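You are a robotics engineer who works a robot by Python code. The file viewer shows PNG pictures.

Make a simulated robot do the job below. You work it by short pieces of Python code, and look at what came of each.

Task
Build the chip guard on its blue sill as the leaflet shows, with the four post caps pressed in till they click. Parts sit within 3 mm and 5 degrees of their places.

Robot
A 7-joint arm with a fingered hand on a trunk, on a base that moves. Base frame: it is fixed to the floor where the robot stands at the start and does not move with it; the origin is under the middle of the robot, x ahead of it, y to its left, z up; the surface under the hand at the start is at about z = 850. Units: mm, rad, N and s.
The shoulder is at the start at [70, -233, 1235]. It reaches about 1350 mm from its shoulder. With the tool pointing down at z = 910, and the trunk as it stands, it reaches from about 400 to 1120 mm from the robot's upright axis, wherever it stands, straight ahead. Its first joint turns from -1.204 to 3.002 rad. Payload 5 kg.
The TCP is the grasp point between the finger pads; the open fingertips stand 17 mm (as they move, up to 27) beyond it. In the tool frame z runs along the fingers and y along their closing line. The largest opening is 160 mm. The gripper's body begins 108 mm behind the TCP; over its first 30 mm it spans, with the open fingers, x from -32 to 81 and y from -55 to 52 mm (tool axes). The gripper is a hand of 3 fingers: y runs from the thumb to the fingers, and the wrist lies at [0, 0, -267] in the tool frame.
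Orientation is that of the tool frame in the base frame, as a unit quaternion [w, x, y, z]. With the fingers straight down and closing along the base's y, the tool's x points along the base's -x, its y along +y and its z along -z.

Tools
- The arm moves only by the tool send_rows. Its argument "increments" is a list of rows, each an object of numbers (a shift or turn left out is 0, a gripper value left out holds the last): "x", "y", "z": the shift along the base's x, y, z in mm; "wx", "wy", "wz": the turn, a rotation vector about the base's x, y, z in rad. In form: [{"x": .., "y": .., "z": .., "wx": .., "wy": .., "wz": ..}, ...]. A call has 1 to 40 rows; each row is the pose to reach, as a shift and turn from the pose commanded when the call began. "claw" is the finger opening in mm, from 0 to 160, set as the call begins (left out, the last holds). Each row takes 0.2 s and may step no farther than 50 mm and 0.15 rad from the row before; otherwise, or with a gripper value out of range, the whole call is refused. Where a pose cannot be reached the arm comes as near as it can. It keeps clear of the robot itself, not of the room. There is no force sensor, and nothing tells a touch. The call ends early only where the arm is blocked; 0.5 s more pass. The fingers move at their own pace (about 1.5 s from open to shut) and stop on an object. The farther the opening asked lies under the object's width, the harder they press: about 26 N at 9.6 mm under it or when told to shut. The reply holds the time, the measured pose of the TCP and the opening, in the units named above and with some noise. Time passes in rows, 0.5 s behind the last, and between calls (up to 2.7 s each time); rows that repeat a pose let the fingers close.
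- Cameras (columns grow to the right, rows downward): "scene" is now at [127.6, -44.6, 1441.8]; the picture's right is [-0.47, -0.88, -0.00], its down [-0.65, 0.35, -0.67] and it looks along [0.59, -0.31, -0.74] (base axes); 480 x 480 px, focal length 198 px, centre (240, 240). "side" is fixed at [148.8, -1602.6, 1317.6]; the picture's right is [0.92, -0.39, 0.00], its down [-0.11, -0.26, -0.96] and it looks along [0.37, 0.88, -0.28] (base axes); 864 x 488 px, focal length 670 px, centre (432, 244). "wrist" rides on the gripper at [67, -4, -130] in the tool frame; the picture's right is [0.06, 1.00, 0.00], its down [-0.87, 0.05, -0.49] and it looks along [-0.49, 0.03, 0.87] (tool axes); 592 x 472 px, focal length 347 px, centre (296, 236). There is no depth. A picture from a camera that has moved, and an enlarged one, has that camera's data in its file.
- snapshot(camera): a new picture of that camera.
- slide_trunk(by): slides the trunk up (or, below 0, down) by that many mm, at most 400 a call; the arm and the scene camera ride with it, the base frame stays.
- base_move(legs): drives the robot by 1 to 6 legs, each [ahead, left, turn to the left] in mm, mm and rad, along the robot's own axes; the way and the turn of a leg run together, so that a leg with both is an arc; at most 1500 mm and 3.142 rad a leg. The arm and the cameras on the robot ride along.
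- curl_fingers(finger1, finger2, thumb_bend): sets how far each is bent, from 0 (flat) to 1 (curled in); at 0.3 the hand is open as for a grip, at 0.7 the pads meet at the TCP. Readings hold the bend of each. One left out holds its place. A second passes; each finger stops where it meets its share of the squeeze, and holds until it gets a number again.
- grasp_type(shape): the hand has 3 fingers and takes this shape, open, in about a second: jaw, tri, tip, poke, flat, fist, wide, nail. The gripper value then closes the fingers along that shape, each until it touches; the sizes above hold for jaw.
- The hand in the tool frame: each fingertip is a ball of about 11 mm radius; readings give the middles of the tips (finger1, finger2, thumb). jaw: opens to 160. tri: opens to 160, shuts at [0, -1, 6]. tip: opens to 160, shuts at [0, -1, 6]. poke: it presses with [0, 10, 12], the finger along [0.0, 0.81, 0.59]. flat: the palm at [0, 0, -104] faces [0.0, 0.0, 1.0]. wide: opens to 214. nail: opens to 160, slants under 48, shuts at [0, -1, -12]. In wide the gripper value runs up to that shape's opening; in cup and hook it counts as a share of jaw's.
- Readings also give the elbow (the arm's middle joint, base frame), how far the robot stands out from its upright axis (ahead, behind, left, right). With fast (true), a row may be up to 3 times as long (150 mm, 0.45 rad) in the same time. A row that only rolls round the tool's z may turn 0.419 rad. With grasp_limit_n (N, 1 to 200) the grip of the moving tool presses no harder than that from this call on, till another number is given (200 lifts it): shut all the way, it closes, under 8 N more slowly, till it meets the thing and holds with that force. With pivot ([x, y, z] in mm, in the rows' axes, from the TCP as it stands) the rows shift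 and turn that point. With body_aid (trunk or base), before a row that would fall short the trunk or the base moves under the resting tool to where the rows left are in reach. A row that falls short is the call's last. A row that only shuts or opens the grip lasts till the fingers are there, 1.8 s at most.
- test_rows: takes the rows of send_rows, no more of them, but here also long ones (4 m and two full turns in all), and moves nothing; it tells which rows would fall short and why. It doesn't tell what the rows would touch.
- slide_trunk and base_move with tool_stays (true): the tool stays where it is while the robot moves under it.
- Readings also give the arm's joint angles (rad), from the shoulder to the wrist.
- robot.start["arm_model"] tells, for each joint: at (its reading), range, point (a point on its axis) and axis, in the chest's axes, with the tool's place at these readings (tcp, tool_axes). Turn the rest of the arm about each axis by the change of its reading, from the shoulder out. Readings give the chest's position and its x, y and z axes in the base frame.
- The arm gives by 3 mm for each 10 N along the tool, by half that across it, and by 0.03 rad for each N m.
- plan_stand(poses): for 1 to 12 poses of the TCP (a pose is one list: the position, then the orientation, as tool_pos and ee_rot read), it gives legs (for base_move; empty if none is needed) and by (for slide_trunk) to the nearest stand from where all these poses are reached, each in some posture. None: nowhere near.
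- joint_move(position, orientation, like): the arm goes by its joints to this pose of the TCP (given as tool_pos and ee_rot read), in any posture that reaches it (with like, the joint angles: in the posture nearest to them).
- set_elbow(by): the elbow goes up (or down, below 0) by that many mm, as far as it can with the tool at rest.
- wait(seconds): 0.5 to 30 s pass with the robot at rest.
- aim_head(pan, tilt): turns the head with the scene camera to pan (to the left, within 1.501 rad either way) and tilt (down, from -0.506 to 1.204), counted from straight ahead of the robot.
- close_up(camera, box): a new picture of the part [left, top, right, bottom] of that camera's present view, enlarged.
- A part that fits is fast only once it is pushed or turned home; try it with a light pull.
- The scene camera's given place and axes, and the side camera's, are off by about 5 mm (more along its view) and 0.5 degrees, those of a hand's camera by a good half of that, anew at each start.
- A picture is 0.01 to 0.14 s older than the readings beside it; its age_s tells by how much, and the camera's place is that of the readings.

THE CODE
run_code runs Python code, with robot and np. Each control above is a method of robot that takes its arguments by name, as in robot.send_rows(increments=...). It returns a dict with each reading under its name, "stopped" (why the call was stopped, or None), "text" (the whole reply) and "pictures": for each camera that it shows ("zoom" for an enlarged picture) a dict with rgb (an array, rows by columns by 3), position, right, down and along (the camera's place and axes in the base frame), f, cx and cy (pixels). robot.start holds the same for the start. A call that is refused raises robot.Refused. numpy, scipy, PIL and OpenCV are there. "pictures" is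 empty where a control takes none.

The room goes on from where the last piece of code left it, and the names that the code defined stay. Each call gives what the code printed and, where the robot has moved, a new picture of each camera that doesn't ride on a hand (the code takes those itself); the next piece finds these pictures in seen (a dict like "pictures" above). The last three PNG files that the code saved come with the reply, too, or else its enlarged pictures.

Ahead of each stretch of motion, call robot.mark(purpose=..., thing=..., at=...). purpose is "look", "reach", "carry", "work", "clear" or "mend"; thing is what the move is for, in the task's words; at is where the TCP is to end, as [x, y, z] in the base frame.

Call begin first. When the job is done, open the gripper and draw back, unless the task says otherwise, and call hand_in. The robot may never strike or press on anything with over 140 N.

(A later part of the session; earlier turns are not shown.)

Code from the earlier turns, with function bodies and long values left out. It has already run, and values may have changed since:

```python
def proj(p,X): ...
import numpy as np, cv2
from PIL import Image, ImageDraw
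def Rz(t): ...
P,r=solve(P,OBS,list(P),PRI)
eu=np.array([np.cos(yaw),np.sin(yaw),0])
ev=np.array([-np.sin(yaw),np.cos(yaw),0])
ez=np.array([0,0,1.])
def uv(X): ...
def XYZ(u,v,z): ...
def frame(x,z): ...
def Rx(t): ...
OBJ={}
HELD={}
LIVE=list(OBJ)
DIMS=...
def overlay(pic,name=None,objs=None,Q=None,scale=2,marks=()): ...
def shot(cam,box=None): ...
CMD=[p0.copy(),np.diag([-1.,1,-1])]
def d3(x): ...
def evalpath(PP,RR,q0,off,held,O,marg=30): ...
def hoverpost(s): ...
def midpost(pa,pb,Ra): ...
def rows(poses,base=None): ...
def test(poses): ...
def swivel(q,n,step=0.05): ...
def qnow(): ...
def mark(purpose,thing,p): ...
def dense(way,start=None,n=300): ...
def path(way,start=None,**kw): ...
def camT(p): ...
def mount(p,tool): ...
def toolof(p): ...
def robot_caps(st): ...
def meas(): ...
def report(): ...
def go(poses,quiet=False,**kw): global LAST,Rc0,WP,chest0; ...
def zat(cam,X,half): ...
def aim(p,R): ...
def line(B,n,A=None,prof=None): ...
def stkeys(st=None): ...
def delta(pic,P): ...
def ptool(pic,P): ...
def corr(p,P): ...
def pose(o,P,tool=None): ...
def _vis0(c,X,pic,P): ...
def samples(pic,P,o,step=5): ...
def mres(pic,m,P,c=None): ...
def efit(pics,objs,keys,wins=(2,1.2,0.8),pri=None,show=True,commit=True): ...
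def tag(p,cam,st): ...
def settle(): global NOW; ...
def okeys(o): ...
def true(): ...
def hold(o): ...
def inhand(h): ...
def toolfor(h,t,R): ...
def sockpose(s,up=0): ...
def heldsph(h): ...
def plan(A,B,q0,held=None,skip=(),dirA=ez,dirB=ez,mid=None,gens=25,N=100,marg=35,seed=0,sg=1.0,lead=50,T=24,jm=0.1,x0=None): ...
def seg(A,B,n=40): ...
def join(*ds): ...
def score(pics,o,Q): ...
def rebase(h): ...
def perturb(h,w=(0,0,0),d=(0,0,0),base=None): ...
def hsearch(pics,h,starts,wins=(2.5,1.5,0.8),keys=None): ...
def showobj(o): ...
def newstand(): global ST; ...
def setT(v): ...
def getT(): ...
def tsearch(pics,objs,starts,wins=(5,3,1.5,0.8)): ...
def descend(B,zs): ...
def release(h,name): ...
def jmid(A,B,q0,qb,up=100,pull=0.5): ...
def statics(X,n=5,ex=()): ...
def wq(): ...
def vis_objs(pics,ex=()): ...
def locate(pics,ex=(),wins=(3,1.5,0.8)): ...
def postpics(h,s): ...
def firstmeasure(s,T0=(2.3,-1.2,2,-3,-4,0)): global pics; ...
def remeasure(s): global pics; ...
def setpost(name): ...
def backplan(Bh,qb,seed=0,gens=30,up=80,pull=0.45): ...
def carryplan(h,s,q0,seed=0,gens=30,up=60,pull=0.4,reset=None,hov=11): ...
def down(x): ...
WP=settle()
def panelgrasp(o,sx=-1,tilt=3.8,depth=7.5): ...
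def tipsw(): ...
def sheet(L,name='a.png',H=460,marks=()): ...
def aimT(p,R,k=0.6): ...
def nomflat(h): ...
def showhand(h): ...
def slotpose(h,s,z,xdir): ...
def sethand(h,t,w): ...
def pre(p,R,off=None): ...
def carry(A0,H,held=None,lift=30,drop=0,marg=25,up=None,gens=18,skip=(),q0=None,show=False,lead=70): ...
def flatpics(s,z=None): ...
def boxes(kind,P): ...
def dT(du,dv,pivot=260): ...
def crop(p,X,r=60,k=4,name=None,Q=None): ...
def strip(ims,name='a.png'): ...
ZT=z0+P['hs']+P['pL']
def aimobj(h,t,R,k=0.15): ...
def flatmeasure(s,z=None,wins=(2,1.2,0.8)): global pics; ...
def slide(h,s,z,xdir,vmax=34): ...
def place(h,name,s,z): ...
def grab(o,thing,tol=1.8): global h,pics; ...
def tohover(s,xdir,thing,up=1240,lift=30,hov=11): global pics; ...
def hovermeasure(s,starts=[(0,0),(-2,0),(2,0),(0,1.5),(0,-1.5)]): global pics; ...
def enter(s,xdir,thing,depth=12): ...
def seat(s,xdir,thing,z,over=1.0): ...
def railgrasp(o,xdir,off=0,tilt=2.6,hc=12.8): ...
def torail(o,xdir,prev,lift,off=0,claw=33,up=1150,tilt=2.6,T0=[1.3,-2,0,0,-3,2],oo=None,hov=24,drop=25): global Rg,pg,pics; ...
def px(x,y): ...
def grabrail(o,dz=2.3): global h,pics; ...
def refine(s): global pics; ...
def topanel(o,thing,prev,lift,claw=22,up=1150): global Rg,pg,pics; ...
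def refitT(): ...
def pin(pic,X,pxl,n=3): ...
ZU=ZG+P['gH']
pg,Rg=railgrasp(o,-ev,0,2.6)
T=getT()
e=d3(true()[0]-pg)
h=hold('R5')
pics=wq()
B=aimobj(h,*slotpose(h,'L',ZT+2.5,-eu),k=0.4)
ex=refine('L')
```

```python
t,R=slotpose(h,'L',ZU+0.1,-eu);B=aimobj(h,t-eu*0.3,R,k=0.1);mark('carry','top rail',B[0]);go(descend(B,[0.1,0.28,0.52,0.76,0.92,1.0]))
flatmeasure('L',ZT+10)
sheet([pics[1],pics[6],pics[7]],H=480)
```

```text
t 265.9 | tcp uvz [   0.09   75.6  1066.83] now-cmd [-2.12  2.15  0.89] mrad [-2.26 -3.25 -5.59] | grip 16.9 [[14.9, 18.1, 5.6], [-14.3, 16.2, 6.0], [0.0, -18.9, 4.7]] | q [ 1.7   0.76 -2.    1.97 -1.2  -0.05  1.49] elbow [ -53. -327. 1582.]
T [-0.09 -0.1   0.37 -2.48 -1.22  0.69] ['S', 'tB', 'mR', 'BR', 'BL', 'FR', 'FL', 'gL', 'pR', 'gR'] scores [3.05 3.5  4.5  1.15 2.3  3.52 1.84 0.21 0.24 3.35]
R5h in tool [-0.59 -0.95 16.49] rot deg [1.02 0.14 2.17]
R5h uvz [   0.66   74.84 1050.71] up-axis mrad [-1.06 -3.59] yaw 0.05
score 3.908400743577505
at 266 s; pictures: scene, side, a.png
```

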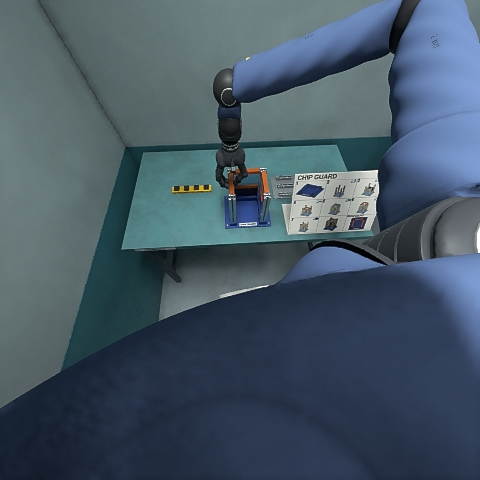

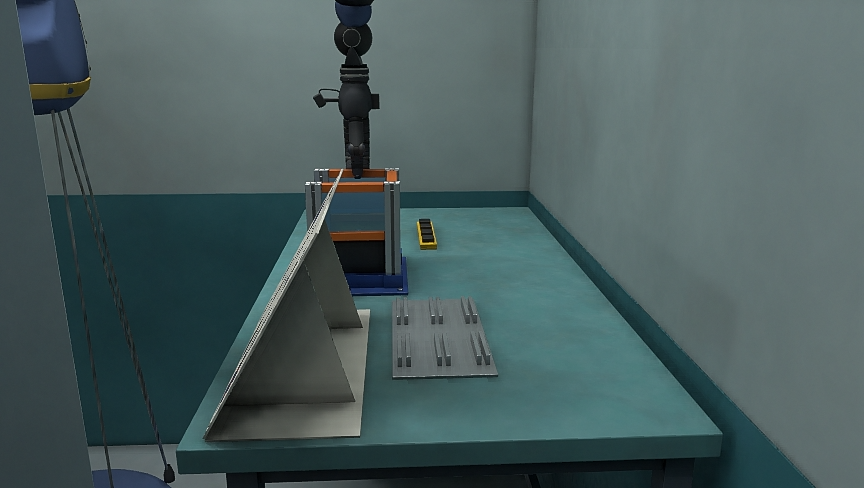

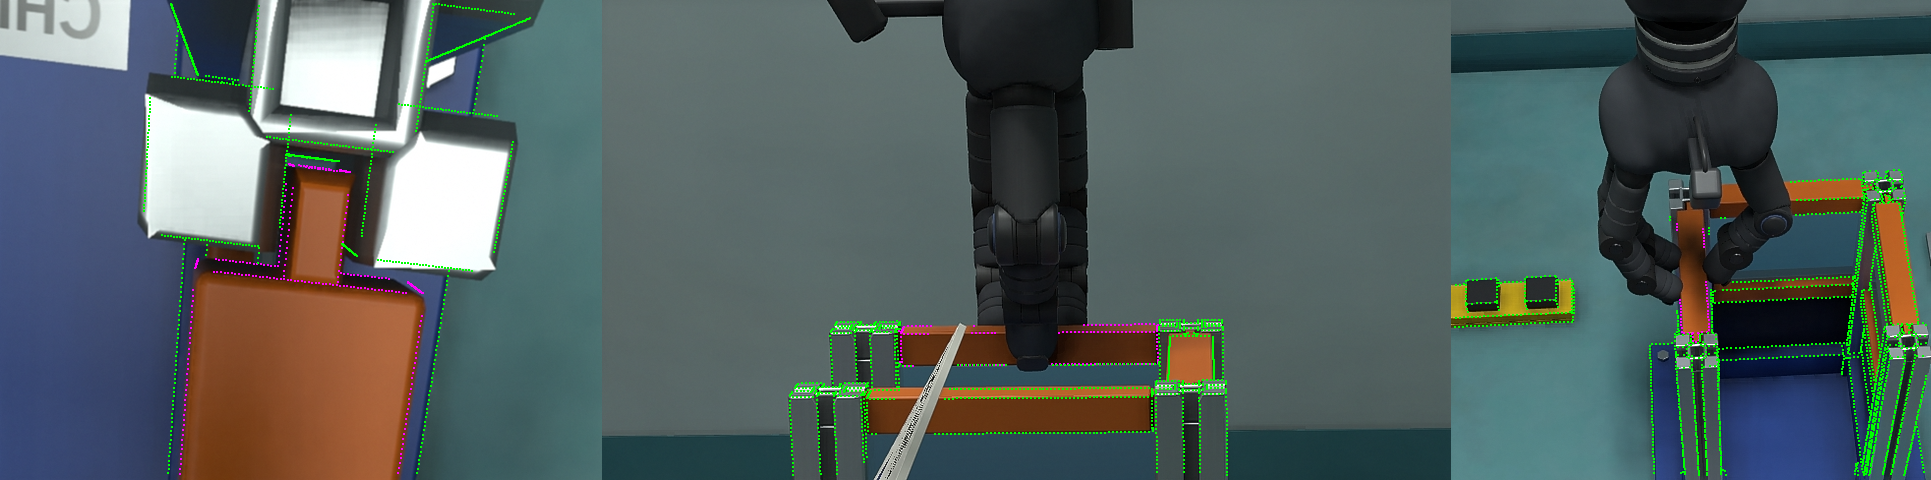

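```python
place(h,'tL','L',ZU+1.2)
for k in('tB','tR'): P[k+'_h']=ZU+1.2-P['z0']
a=zat('side',XYZ(160,260,870),41);b=zat('scene',XYZ(160,300,870),40);c=shot('scene',[283,190,363,270])
A=Image.fromarray(a['rgb']).crop((282,120,582,380)).resize((900,780),Image.LANCZOS)
B_=Image.fromarray(b['rgb']).crop((100,180,380,300)).resize((980,420),Image.LANCZOS)
strip([A,B_],'a.png')
C_=Image.fromarray(c['rgb']).crop((0,100,480,300)).resize((1920,800),Image.LANCZOS);C_.save('b.png')
print(boxes('cap',P),boxes('holder',P),boxes('post',P))
```

```text
[((0, 0, 6.062743864189255), (14.430984399152802, 14.430984399152802, 6.062743864189255), 1)] [((0, 0, 6.483331462920995), (109.90932725907578, 19.980019608573752, 6.483331462920995), 1)] [((8.972250990387185, 8.972250990387185, 91.55), (5.567353986710624, 5.567353986710624, 91.55), 1), ((8.972250990387185, -8.972250990387185, 91.55), (5.567353986710624, 5.567353986710624, 91.55), 1), ((-8.972250990387185, 8.972250990387185, 91.55), (5.567353986710624, 5.567353986710624, 91.55), 1), ((-8.972250990387185, -8.972250990387185, 91.55), (5.567353986710624, 5.567353986710624, 91.55), 1), ((0, 0, 91.55), (6.7, 6.7, 91.55), 0), ((0, 0, -12.115346312491779), (7.827620380820175, 7.827620380820175, 12.115346312491779), 1), ((0, 0, 91.55), (6.7, 6.7, 91.56), 2)]
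at 266 s; pictures: a.png, b.png
```

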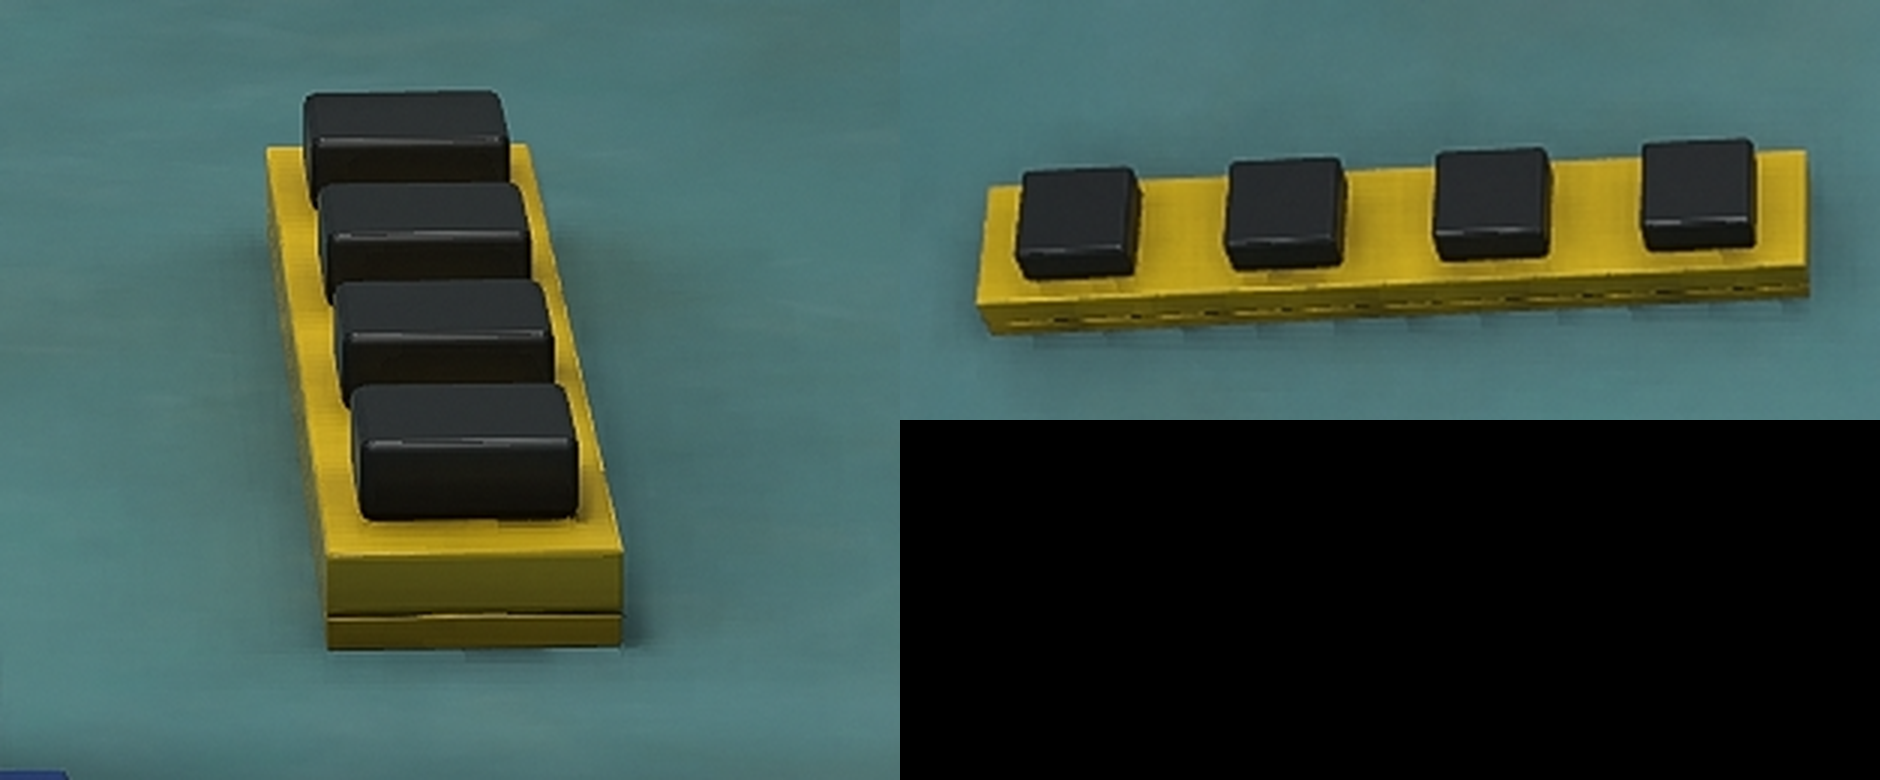

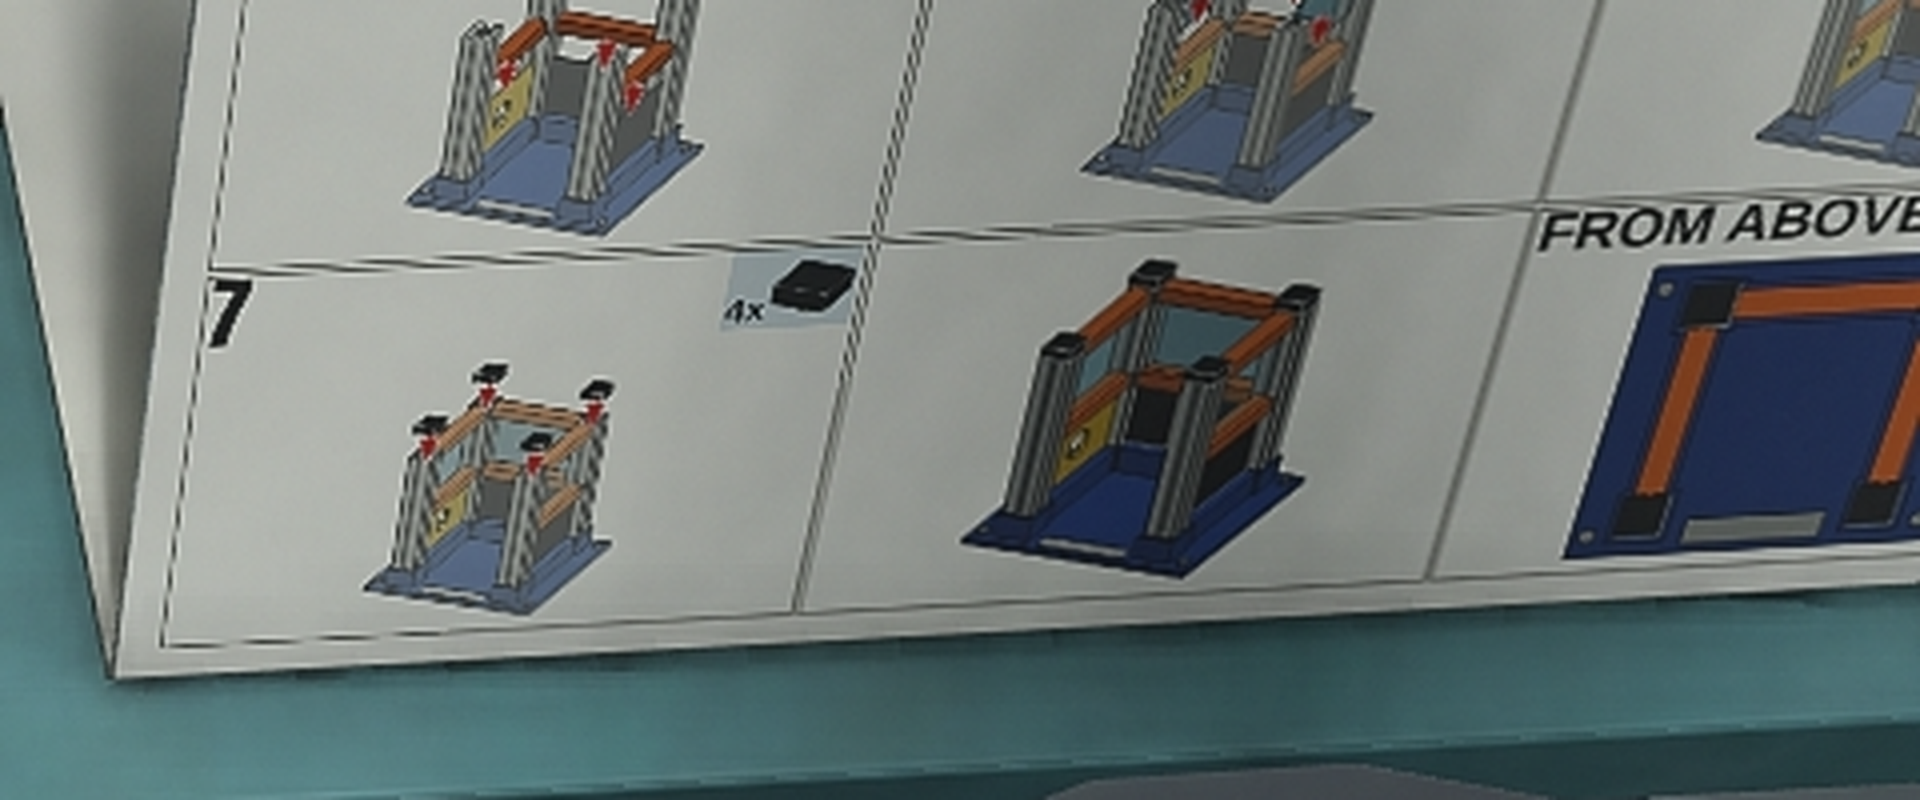

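```python
def capgrasp(o,hc=9.4,tilt=2.0):
    t,R=pose(o,P);ax=[s*R[:,i] for i in(0,1) for s in(1,-1)];a=max(ax,key=lambda x:-x@ev)
    Rt=frame(a,-ez)@Rx(np.radians(-tilt));c=np.r_[t[:2],P['z0']+12.8+hc]
    return c-Rt@np.array([0,-0.4,5.3]),Rt
o='C1';pg,Rg=capgrasp(o);Bh=pre(pg+ez*22,Rg,off=-0.8*eu-0.3*ev)
pl=carry(tuple(CMD),Bh,None,lift=30,drop=15,up=1100,marg=28,lead=50,show=True)
for p,R in pl: print(uv(p).round(),d3(R[:,0]).round(2),d3(R[:,2]).round(2))
```

```text
rows 16 ikerr 0.0 jmargin [1.19 0.72 0.36 0.54 0.22 1.79 1.52] arm clr 197 hand 9 body 441 held  qend [ 1.55  0.32 -2.2   1.23 -0.96  0.21 -0.26]
0 tcp [   2.   73. 1082.] z [-0.    0.03 -1.  ] x [-1.   -0.04  0.  ] w [  -1.   68. 1450.] el [ -53. -331. 1587.] clr 333.0 9.0
3 tcp [  28.  119. 1124.] z [-0.01  0.02 -1.  ] x [-0.94 -0.34  0.  ] w [  19.  114. 1492.] el [ -42. -288. 1617.] clr 376.0 32.0
6 tcp [  46.  150. 1108.] z [-0.02  0.02 -1.  ] x [-0.72 -0.69  0.  ] w [  38.  148. 1476.] el [ -32. -248. 1618.] clr 362.0 28.0
9 tcp [  77.  175. 1057.] z [-0.03  0.01 -1.  ] x [-0.39 -0.92  0.  ] w [  70.  177. 1425.] el [ -22. -201. 1599.] clr 316.0 57.0
12 tcp [142. 209. 953.] z [-0.03  0.   -1.  ] x [-0.05 -1.    0.  ] w [ 131.  216. 1320.] el [ -15. -118. 1540.] clr 234.0 50.0
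15 tcp [160. 218. 900.] z [-0.03 -0.   -1.  ] x [ 0. -1.  0.] w [ 148.  227. 1267.] el [ -18.  -87. 1503.] clr 197.0 9.0
[   2.   73. 1082.] [-1.   -0.04  0.  ] [-0.    0.03 -1.  ]
[   7.   80. 1111.] [-1.   -0.07  0.  ] [-0.    0.03 -1.  ]
[  20.  103. 1122.] [-0.98 -0.21  0.  ] [-0.01  0.03 -1.  ]
[  28.  119. 1124.] [-0.94 -0.34  0.  ] [-0.01  0.02 -1.  ]
[  34.  131. 1122.] [-0.89 -0.47  0.  ] [-0.02  0.02 -1.  ]
[  40.  141. 1117.] [-0.81 -0.58  0.  ] [-0.02  0.02 -1.  ]
[  46.  150. 1108.] [-0.72 -0.69  0.  ] [-0.02  0.02 -1.  ]
[  54.  158. 1096.] [-0.62 -0.78  0.  ] [-0.03  0.02 -1.  ]
[  63.  167. 1079.] [-0.51 -0.86  0.  ] [-0.03  0.01 -1.  ]
[  77.  175. 1057.] [-0.39 -0.92  0.  ] [-0.03  0.01 -1.  ]
[  95.  186. 1027.] [-0.26 -0.97  0.  ] [-0.03  0.01 -1.  ]
[118. 198. 990.] [-0.14 -0.99  0.  ] [-0.03  0.   -1.  ]
[142. 209. 953.] [-0.05 -1.    0.  ] [-0.03  0.   -1.  ]
[157. 216. 926.] [-0.01 -1.    0.  ] [-0.03  0.   -1.  ]
[160. 218. 909.] [ 0. -1.  0.] [-0.03 -0.   -1.  ]
[160. 218. 900.] [ 0. -1.  0.] [-0.03 -0.   -1.  ]
at 266 s; pictures: none, as the robot has not moved
```

```python
mark('clear','top rail',CMD[0]);go([tuple(CMD)],claw=42,quiet=True)
mark('reach','post cap',pg);go(pl)
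pics=wq();setT([1.5,-2.3,-0.8,0,0,1]);L=vis_objs(pics);print(L)
tsearch(pics,[x for x in L if OBJ[x] in('cap','holder','sill')],[np.zeros(3),eu*2,-eu*2,ev*2,-ev*2]);locate(pics,wins=(1.5,0.8))
print('err',d3(true()[0]-pg))
tp,tR=true()
a=zat('wrist',pose(o,P)[0]+ez*6,70);b=zat('side',tp-ez*10,41)
sheet([pics[0],a,b],H=440)
```

```text
t 270.6 | tcp uvz [158.03 218.87 900.16] now-cmd [-2.4   1.11 -0.2 ] mrad [-3.25 -2.99  4.12] | grip 43.7 [[15.0, 30.7, 6.2], [-15.3, 31.3, 5.7], [-0.4, -33.4, 3.9]] | q [ 1.55  0.32 -2.21  1.25 -0.96  0.2  -0.25] elbow [ -19.  -88. 1499.]
['C1', 'C2', 'C3', 'C4', 'Y']
T scores [4.56 4.56 4.56 4.56 4.55] [ 0.69 -0.79 -0.46  3.76 -2.32  0.7 ]
T [ 0.69 -0.79 -0.46  3.73 -2.3   0.7 ] ['C1', 'C2', 'C3', 'C4', 'Y'] scores [3.56 4.66 5.11 4.87 4.6 ]
err [-0.69  0.89 21.34]
at 271 s; pictures: scene, side, a.png
```

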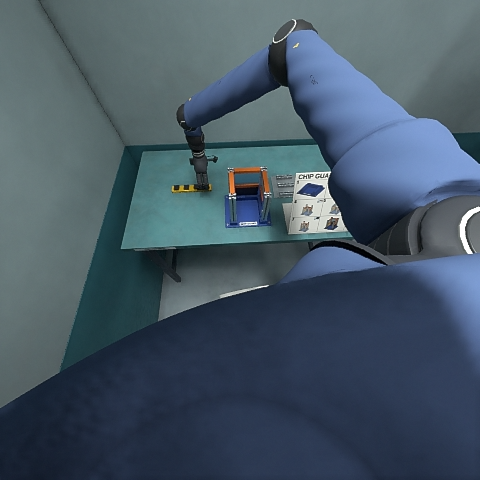

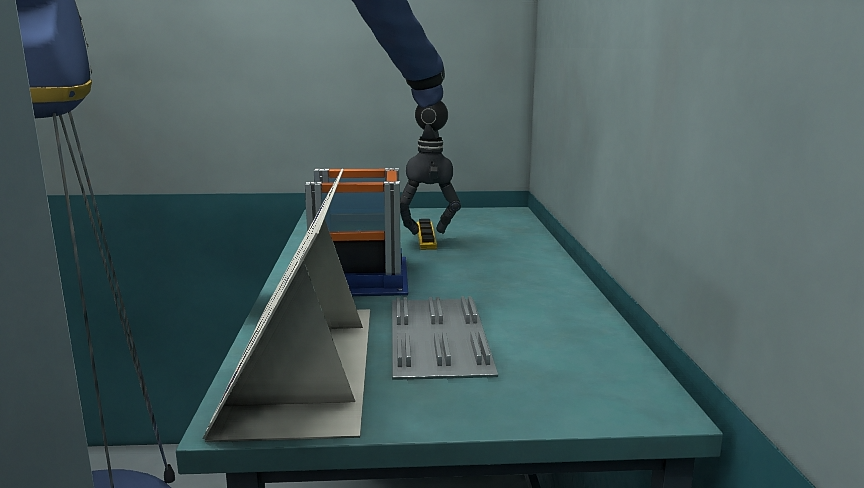

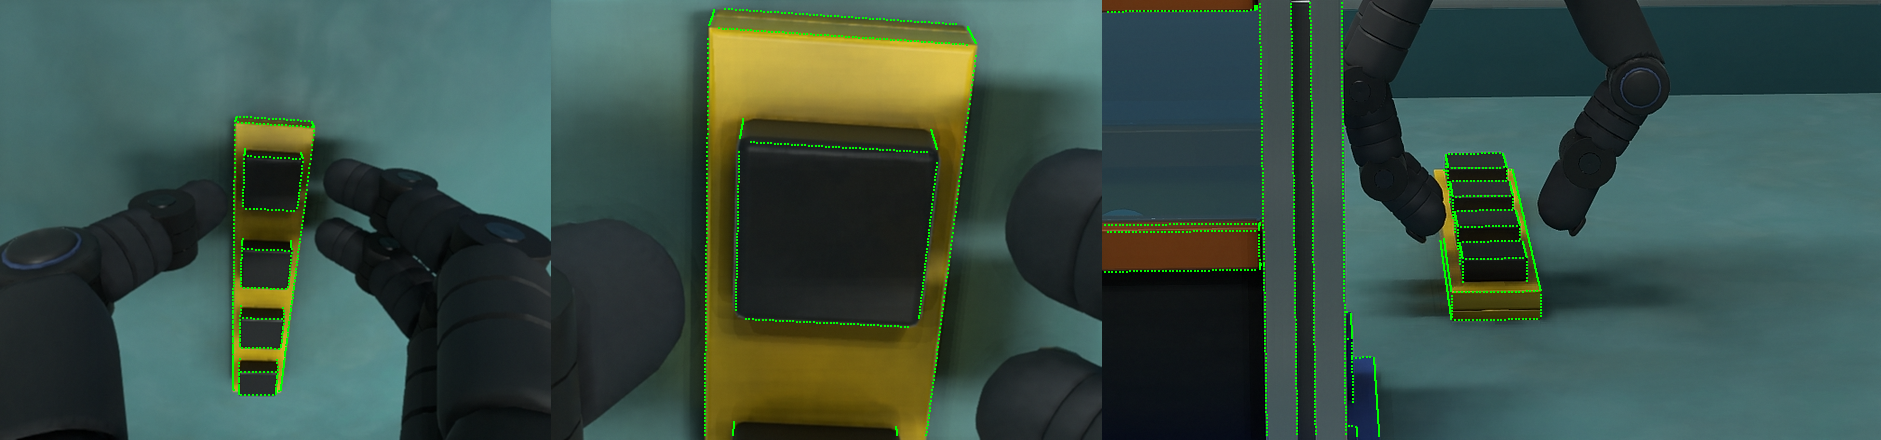

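```python
print(DIMS['cap'])
pc=[a,pics[3],pics[4],b,zat('scene',tp-ez*10,40)]
Q,M=efit(pc,['C1','C2','Y'],['C1_x','C1_y','C1_yaw','cw','ch'],wins=(1.2,0.8),commit=False)
def balls(p,k=1,name=None,objs=None,T=None):
    im=overlay(p,scale=k,objs=objs);d=ImageDraw.Draw(im);c=corr(p,P);tp,tR=true()
    for t in (T or [(15,31,6),(-15,31,6),(0,-33,4.3)]):
        X=tp+tR@np.array(t,float);v=X-c['position'];D=np.linalg.norm(v);v/=D;e1=np.cross(v,[0.3,0.5,0.2]);e1/=np.linalg.norm(e1);e2=np.cross(v,e1)
        for an in np.linspace(0,2*np.pi,40):
            x,y=proj(c,X+11*(np.cos(an)*e1+np.sin(an)*e2))*k;d.rectangle([x-1,y-1,x,y],fill=(255,255,0))
    return im
z=zat('wrist',tp+tR@[0,0,6],100)
strip([balls(z,1.4),balls(b,2).crop((500,200,1300,700))])
```

```text
['cw', 'ch']
n 1639 med 0.10 mm | C1_x=753.23(0.06), C1_y=-152.08(0.10), C1_yaw=-19.30(0.32), cw=14.49(0.04), ch=12.08(0.13)
at 271 s; pictures: a.png
```

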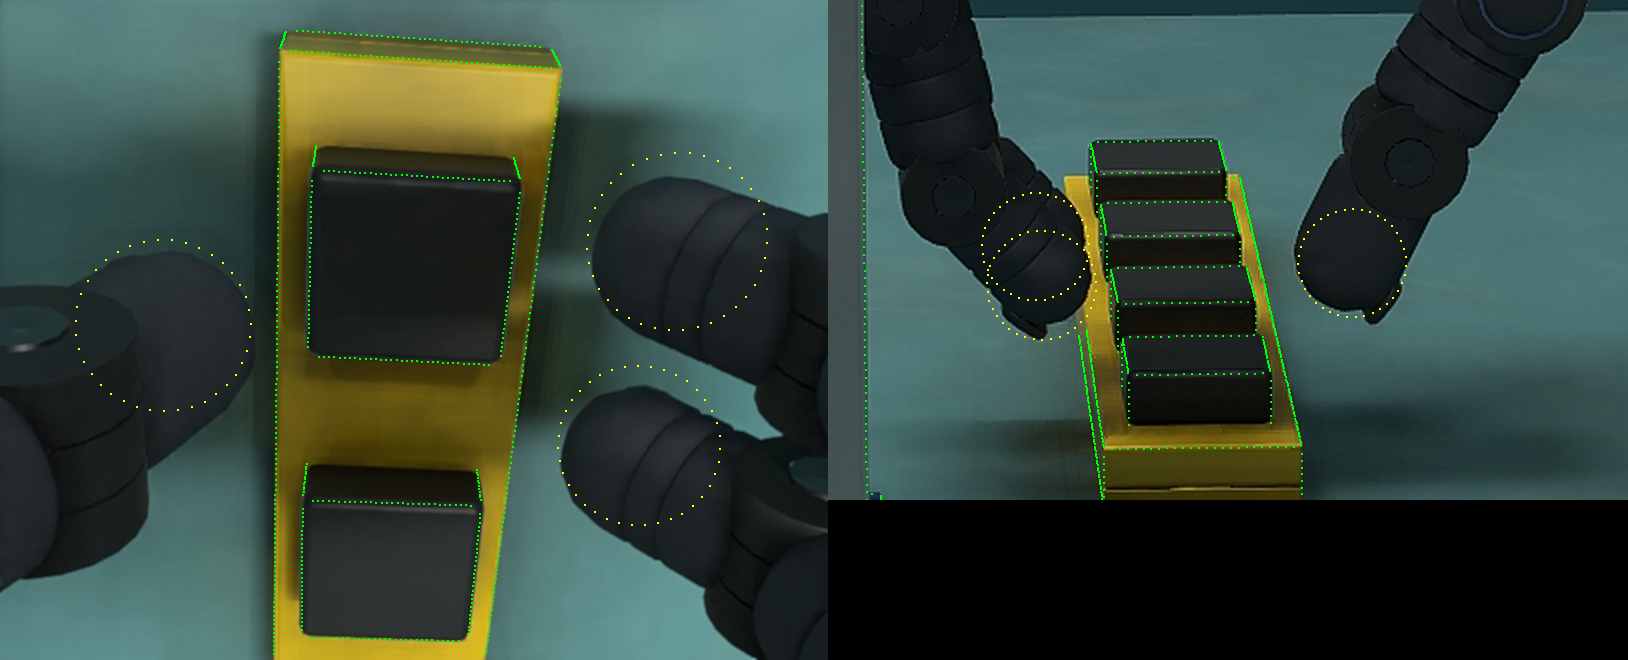

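```python
pg,Rg=capgrasp(o,hc=7.7)
B=aimT(pg,Rg,k=0.15);mark('reach','post cap',pg);go(line(B,4))
pics=wq();locate(pics,wins=(2,1.2,0.8));e=d3(true()[0]-pg);print('err',e)
tp,tR=true();z=zat('wrist',tp+tR@[0,0,6],100);b=zat('side',tp-ez*10,41)
strip([balls(z,1.4),balls(b,2).crop((500,200,1300,700))])
assert abs(e[0])<2.5 and abs(e[1])<1.8 and abs(e[2])<1.5
go([tuple(CMD)],claw=0);h=hold(o);WP['objs']=list(LIVE)
pics=wq();tp,tR=true();z=zat('wrist',tp+tR@[0,0,6],70);b=zat('side',tp-ez*10,41);s_=zat('scene',tp,40)
L=locate(pics,wins=(1.5,0.8))
hsearch([z,pics[3],b],h,[((0,0,r),(0,y,0)) for y in(0,-1.3,1) for r in(0,2,-2)],wins=(2,1.2,0.8));showhand(h);showobj(h)
strip([overlay(z,scale=1.4),overlay(b,scale=2).crop((500,200,1300,700))],'b.png')
```

```text
t 271.7 | tcp uvz [157.43 217.37 876.42] now-cmd [-3.63  0.46 -0.91] mrad [ 0.08 -2.52  0.15] | grip 43.7 [[15.0, 30.7, 6.2], [-15.3, 31.3, 5.7], [-0.4, -33.4, 3.9]] | q [ 1.52  0.31 -2.21  1.21 -0.95  0.2  -0.26] elbow [ -21.  -86. 1486.]
T [ 1.77 -1.63  0.07  3.91 -6.56 -0.17] ['C1', 'C2', 'C3', 'C4', 'Y'] scores [3.63 4.88 5.12 5.1  4.55]
err [ 0.01 -1.04 -0.18]
t 273.0 | tcp uvz [158.26 218.39 878.03] now-cmd [-2.8   1.48  0.71] mrad [ 0.41 -3.28 -1.61] | grip 27.2 [[14.9, 24.3, 5.5], [-15.2, 24.3, 7.0], [0.1, -26.7, 4.7]] | q [ 1.52  0.31 -2.21  1.21 -0.95  0.2  -0.26] elbow [ -21.  -86. 1486.]
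T [ 0.64 -2.12  0.3  -1.86 -3.55  1.38] ['C2', 'C3', 'C4', 'Y'] scores [4.81 5.15 5.04 4.54]
scores [2.84 2.9  3.21 3.28 2.85 2.89 2.45 2.19 3.1 ]
C1h in tool [-0.47 -1.02 14.53] rot deg [-0.04 -1.47 88.33]
C1h uvz [160.14 217.04 863.77] up-axis mrad [ 15.36 -15.41] yaw 1.55
at 273 s; pictures: scene, side, a.png, b.png
```

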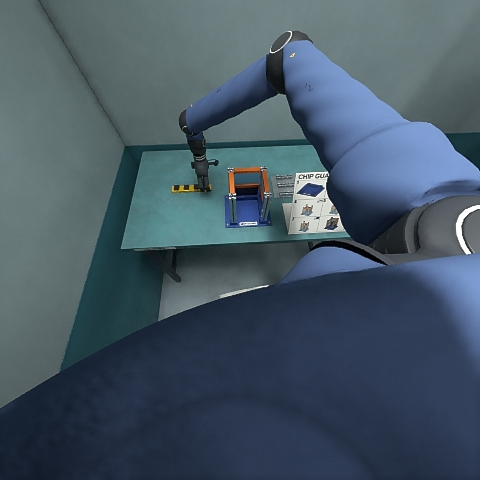

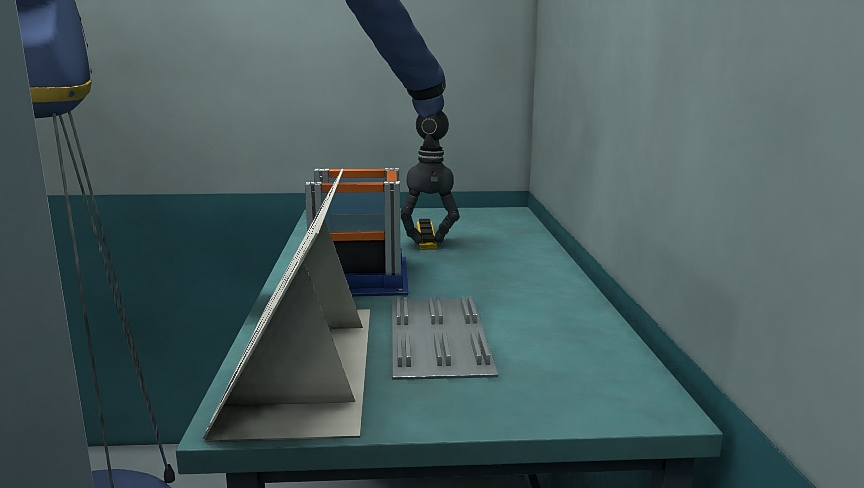

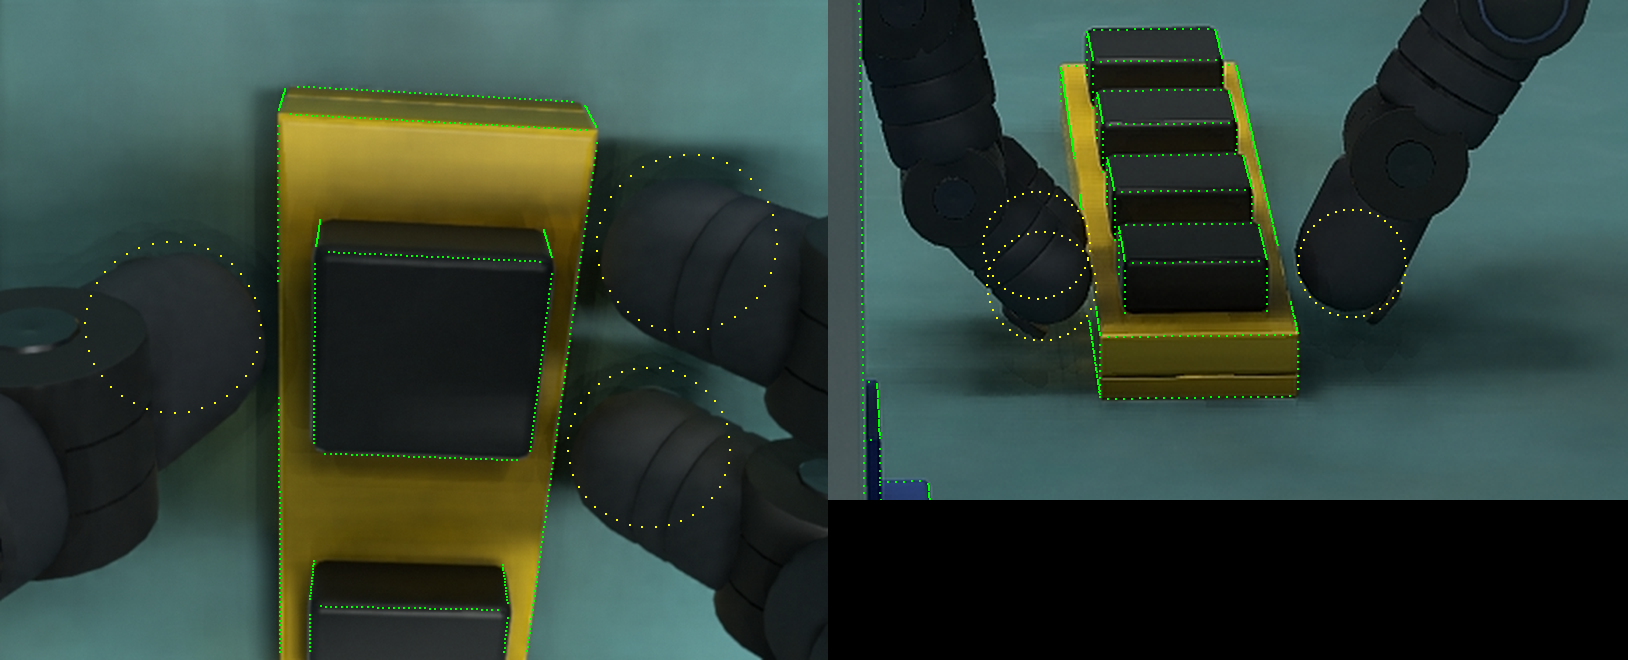

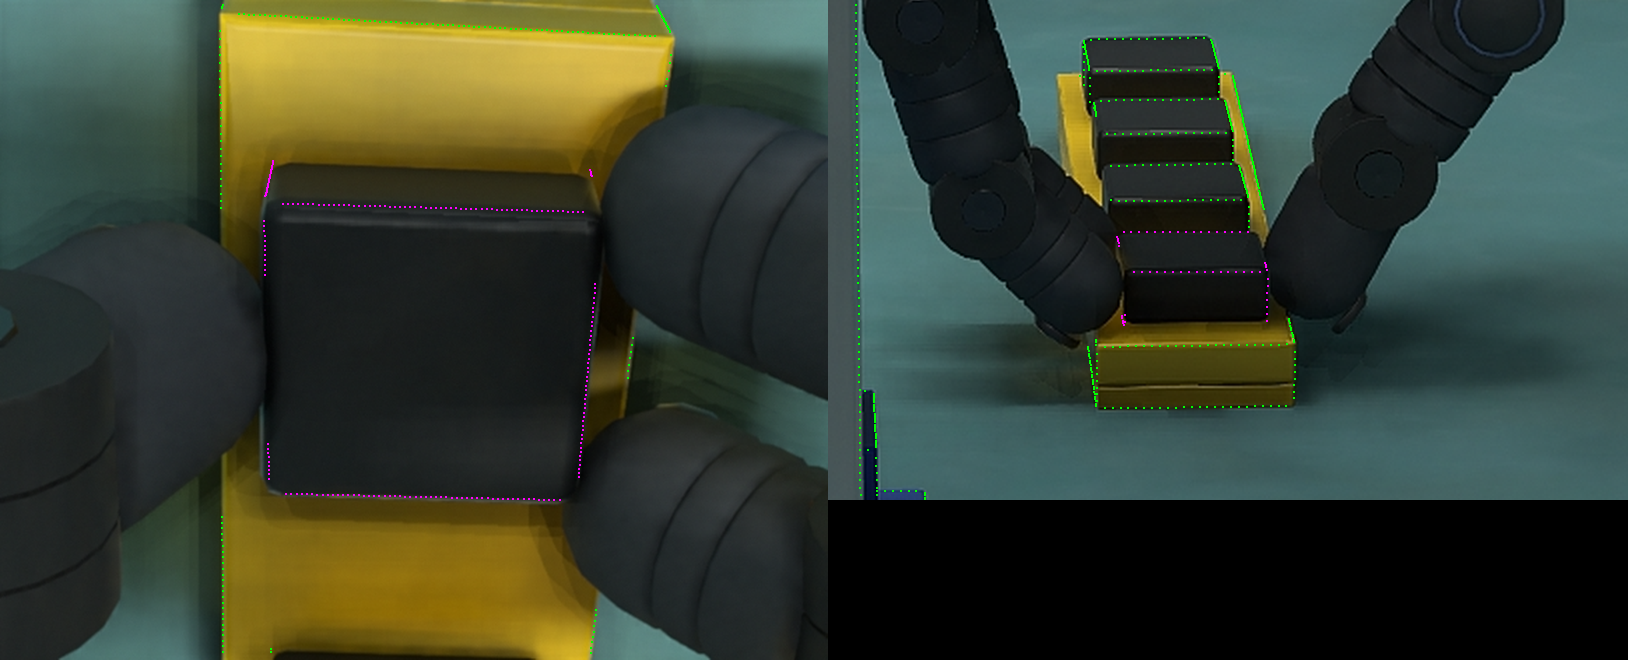

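```python
NOMC=np.array([[-1,0,0],[0,1,0],[0,0,-1.]])
def normcap(h):
    t,R=inhand(h);Rs=[R@Rz(k*np.pi/2) for k in range(4)];R=max(Rs,key=lambda r:np.trace(r@NOMC.T));HELD[h]=(t,R)
    for k in okeys(h): P[k]=0.
normcap(h);sethand(h,inhand(h)[0],[1.2,-0.3,-1.2]);showhand(h)
def cappose(s,z,xdir):
    t,_=pose(s,P);return np.r_[t[:2],z],frame(-xdir,ez)
for s in('BR','BL','FR','FL'): showobj(s)
def topost(s,xdir,hov=17,up=1110,off=None,run=True):
    H=pre(*toolfor(h,*cappose(s,ZT+hov,xdir)),off=-1.2*eu+0.2*ev+0.0*ez if off is None else off)
    pl=carry(tuple(CMD),H,heldsph(h),lift=22,drop=8,up=up,marg=28,lead=50)
    if run: mark('carry','post cap',H[0]);go(pl)
    return pl
pl=topost('BR',-ev,run=False)
for p,R in pl: print(uv(p).round(),d3(R[:,0]).round(2),d3(R[:,2]).round(2))
```

```text
C1h in tool [-0.47 -1.02 14.53] rot deg [ 1.2 -0.3 -1.2]
BR uvz [ 74.94 -75.   883.77] up-axis mrad [0. 0.] yaw 0.0
BL uvz [ 74.94  75.   883.77] up-axis mrad [0. 0.] yaw 0.0
FR uvz [-74.94 -75.   883.77] up-axis mrad [0. 0.] yaw 0.0
FL uvz [-74.94  75.   883.77] up-axis mrad [0. 0.] yaw 0.0
rows 13 ikerr 0.0 jmargin [1.01 0.72 0.3  0.62 0.31 1.75 2.7 ] arm clr 191 hand 6 body 448 held [-0. 30. 68. 94. 83. 75. 68. 60. 43. 30. 21. 10.  2.] qend [ 1.94  0.91 -2.27  1.89 -1.13  0.11 -0.29]
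[161. 217. 893.] [-0. -1.  0.] [-0.04 -0.   -1.  ]
[163. 209. 923.] [-0. -1.  0.] [-0.04 -0.   -1.  ]
[169. 186. 961.] [-0. -1.  0.] [-0.04 -0.   -1.  ]
[175. 160. 998.] [-0. -1.  0.] [-0.04 -0.   -1.  ]
[ 180.  133. 1033.] [-0.01 -1.    0.  ] [-0.03 -0.   -1.  ]
[ 181.  103. 1068.] [-0.01 -1.    0.  ] [-0.03 -0.   -1.  ]
[ 173.   70. 1097.] [-0.01 -1.    0.  ] [-0.03 -0.   -1.  ]
[ 153.   34. 1114.] [-0.02 -1.    0.  ] [-0.03 -0.   -1.  ]
[ 127.   -2. 1121.] [-0.02 -1.    0.  ] [-0.02 -0.   -1.  ]
[ 100.  -39. 1121.] [-0.02 -1.    0.01] [-0.02 -0.   -1.  ]
[  83.  -64. 1117.] [-0.02 -1.    0.01] [-0.02 -0.   -1.  ]
[  75.  -76. 1107.] [-0.02 -1.    0.01] [-0.02 -0.01 -1.  ]
[  75.  -76. 1098.] [-0.02 -1.    0.01] [-0.02 -0.01 -1.  ]
at 273 s; pictures: none, as the robot has not moved
```

```python
mark('carry','post cap',pl[-1][0]);go(pl)
def cappics(s):
    tp,tR=true();c=pose(s,P)[0].copy();c[2]=ZT
    return wq()+[zat('wrist',c+ez*10,75),zat('side',c+ez*12,41),zat('scene',c+ez*12,40)]
pics=cappics('BR');setT([0.9,-2,-0.6,2,-2,2]);wp_=pics[:6];L=vis_objs(wp_)
tsearch(wp_,L,[np.zeros(3),eu*2.5,-eu*2.5,ev*2.5,-ev*2.5]);L=locate(pics,wins=(1.5,0.8))
hsearch(pics,h,[((a,b,0),(0,0,0)) for a,b in[(0,0),(2,0),(-2,0),(0,2),(0,-2)]],wins=(2,1.2,0.8));showhand(h);showobj(h)
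def capview(name='a.png',ov=True):
    tp,tR=true();c=pose(h,P,true())[0];ims=[]
    for p,r,k in[(pics[5],236,1.3),(pics[6],90,3.4),(pics[7],90,3.4)]:
        im=overlay(p,scale=k) if ov else Image.fromarray(p['rgb']).resize((int(p['rgb'].shape[1]*k),int(p['rgb'].shape[0]*k)),Image.LANCZOS)
        x,y=proj(corr(p,P),c)*k;ims.append(im.crop((int(x-r*k),int(y-r*k),int(x+r*k),int(y+r*k))))
    strip(ims,name)
capview();capview('b.png',False)
```

```text
t 276.1 | tcp uvz [  75.23  -75.13 1098.57] now-cmd [-0.19  0.44  0.14] mrad [0.41 1.05 0.54] | grip 25.7 [[14.7, 23.0, 6.1], [-15.5, 22.3, 6.1], [0.4, -24.2, 4.7]] | q [ 1.9   0.93 -2.2   1.88 -1.18  0.09 -0.3 ] elbow [-106. -421. 1629.]
T scores [2.45 2.49 2.43 2.47 2.53] [ 1.04 -1.94 -0.27 -4.79  1.59  0.67]
T [ 1.07 -1.89 -0.32 -5.24  1.91  0.4 ] ['S', 'tB', 'mR', 'tL', 'tR', 'BR', 'BL', 'FR', 'pR', 'gR', 'C2', 'Y'] scores [2.67 3.4  2.   4.07 3.98 1.34 1.83 1.98 1.68 3.29 1.88 2.3 ]
scores [3.97 3.98 3.95 4.04 3.73]
C1h in tool [-0.35 -0.9  13.95] rot deg [ 0.3   2.76 -2.52]
C1h uvz [  77.47  -76.36 1084.28] up-axis mrad [16.71 58.27] yaw 1.43
at 276 s; pictures: scene, side, a.png, b.png
```

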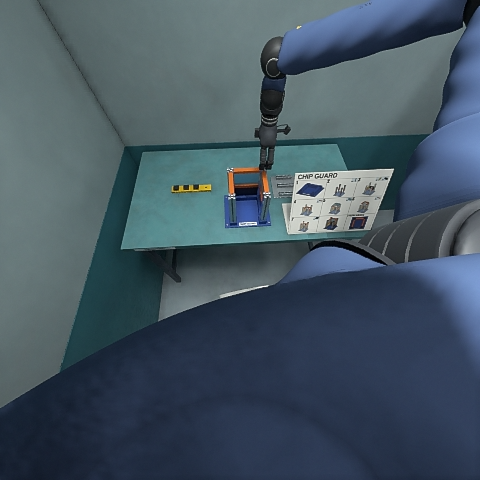

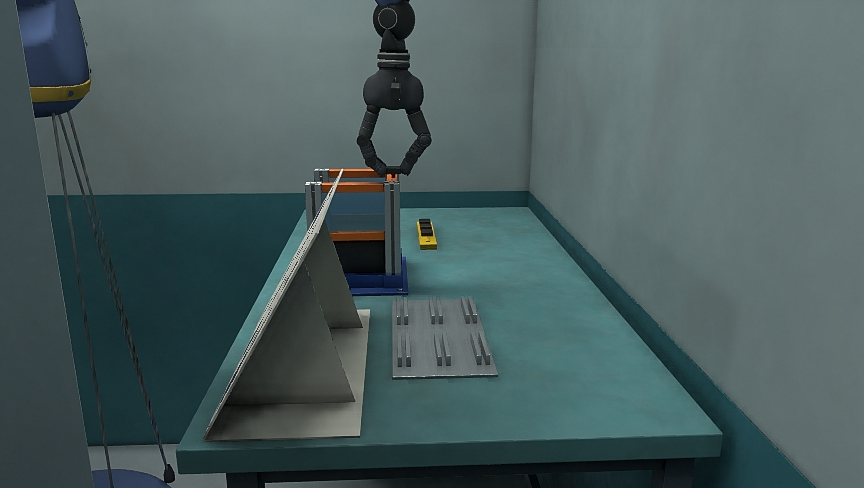

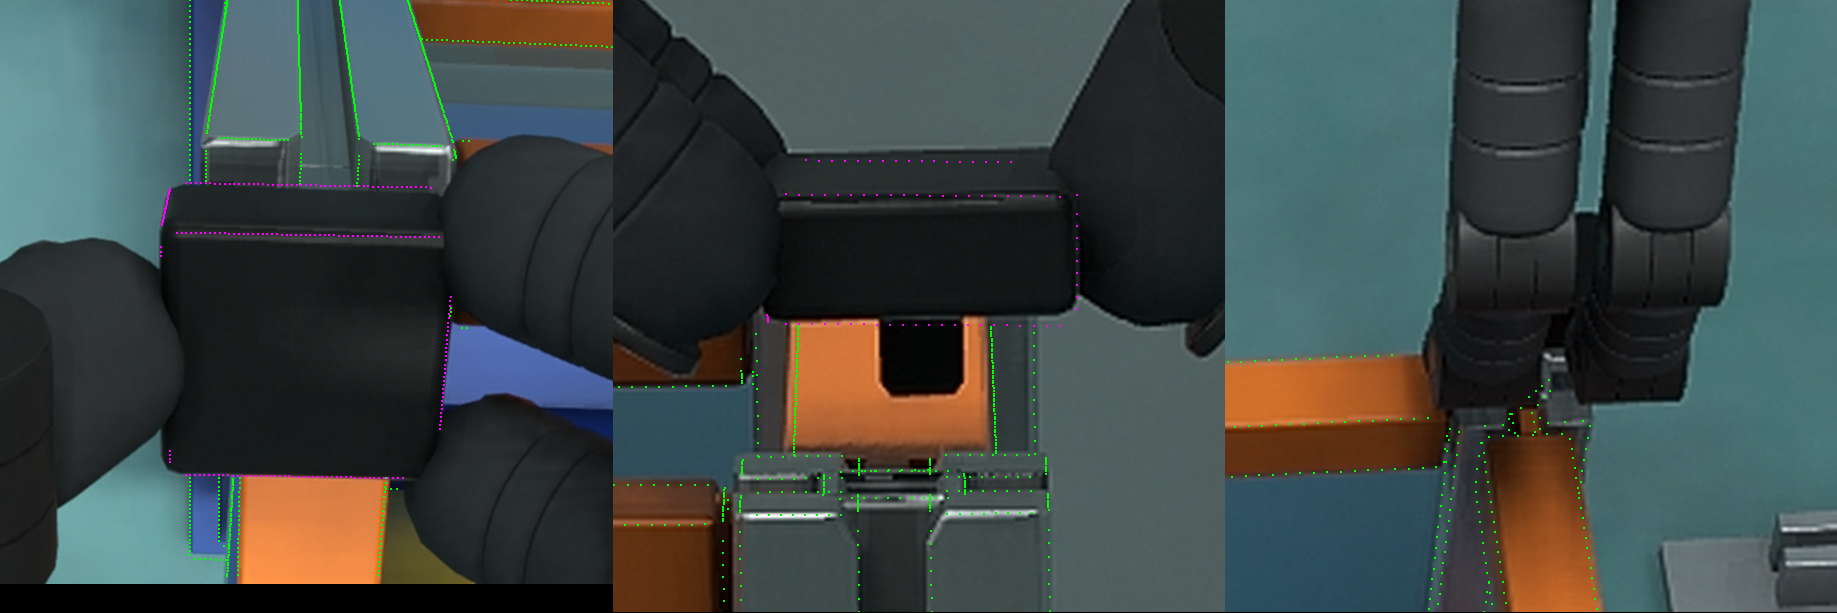

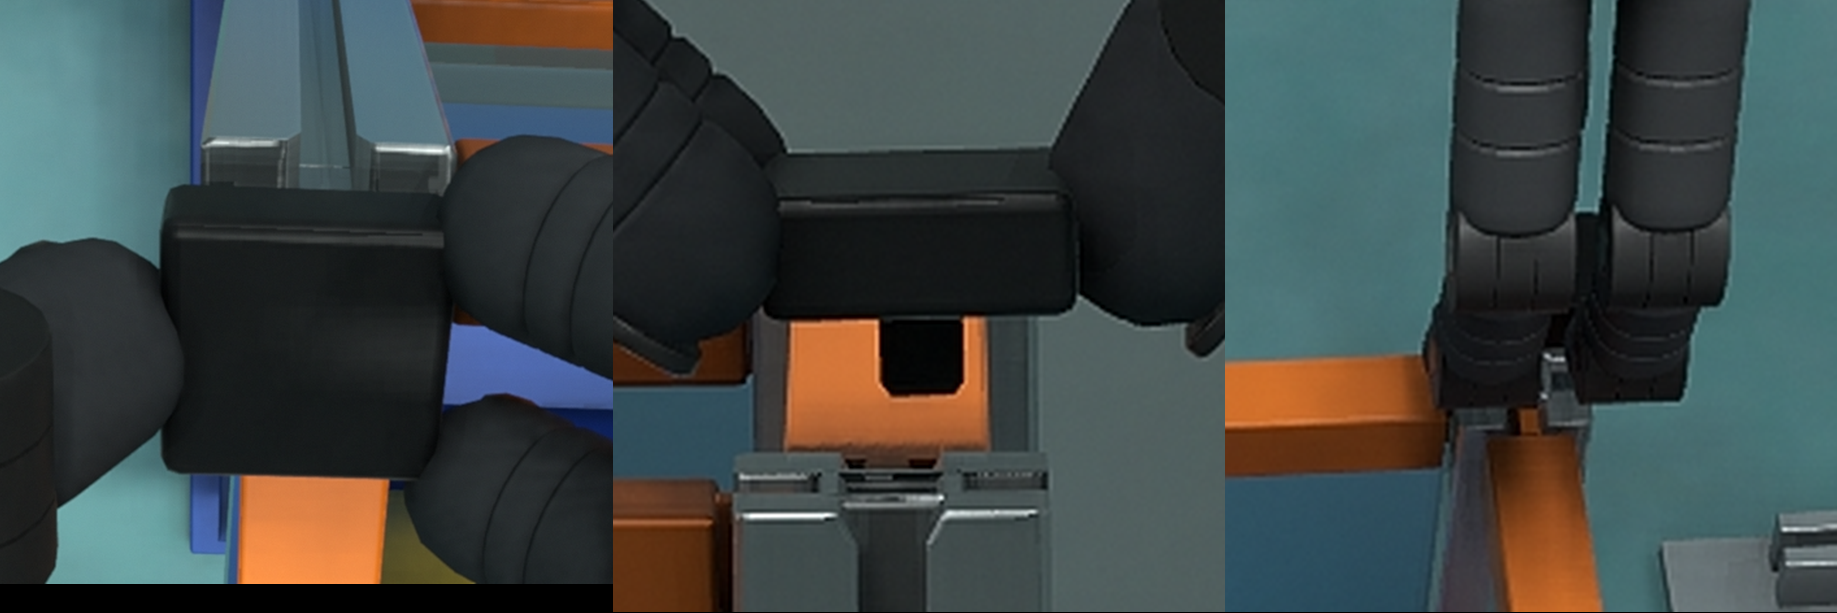

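```python
_boxes2=boxes
def boxes(kind,P):
    B=_boxes2(kind,P)
    if kind=='cap': B=B+[((0,0,-P['pegL']/2),(P['pegw'],P['pegw'],P['pegL']/2),1)]
    return B
P['pegL']=9.0;P['pegw']=4.0;DIMS['cap']=['cw','ch','pegL','pegw']
print(okeys(h),stkeys())
def levelcap(h):
    tp,tR=true();t,R=pose(h,P,true());yw=np.arctan2(R[1,0],R[0,0]);c=t+R@[0,0,9];R2=Rz(yw);t2=c-R2@[0,0,9]
    HELD[h]=(tR.T@(t2-tp),tR.T@R2)
    for k in okeys(h): P[k]=0.
levelcap(h)
K=[h+'_'+k for k in('x','y','h','yaw')]
Q,M=efit(pics,[h],K+['pegL','pegw'],wins=(2,1.2,0.8));showhand(h);showobj(h);print(score(pics,h,P))
Q,M=efit([pics[5],pics[6],pics[3],pics[7]],['BR'],['BR_x','BR_y','BR_h'],wins=(1,0.6),commit=False);print(uv(pose('BR',Q)[0]))
capview()
```

```text
['C1h_x', 'C1h_y', 'C1h_h', 'C1h_yaw', 'C1h_ra', 'C1h_rb'] ['T103_x', 'T103_y', 'T103_z', 'T103_rx', 'T103_ry', 'T103_rz']
n 499 med 0.18 mm | C1h_x=-0.05(0.08), C1h_y=-0.05(0.06), C1h_h=0.29(0.12), C1h_yaw=-0.12(0.29), pegL=8.12(0.31), pegw=3.91(0.17)
C1h in tool [-0.83 -1.09 13.66] rot deg [ 1.27 -0.58 -2.46]
C1h uvz [  77.67  -75.88 1084.55] up-axis mrad [ 0. -0.] yaw 1.31
3.654918223771149
n 732 med 0.22 mm | BR_x=575.30(0.06), BR_y=-399.17(0.11), BR_h=33.13(0.15)
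[ 74.96 -74.9  883.98]
at 276 s; pictures: a.png
```

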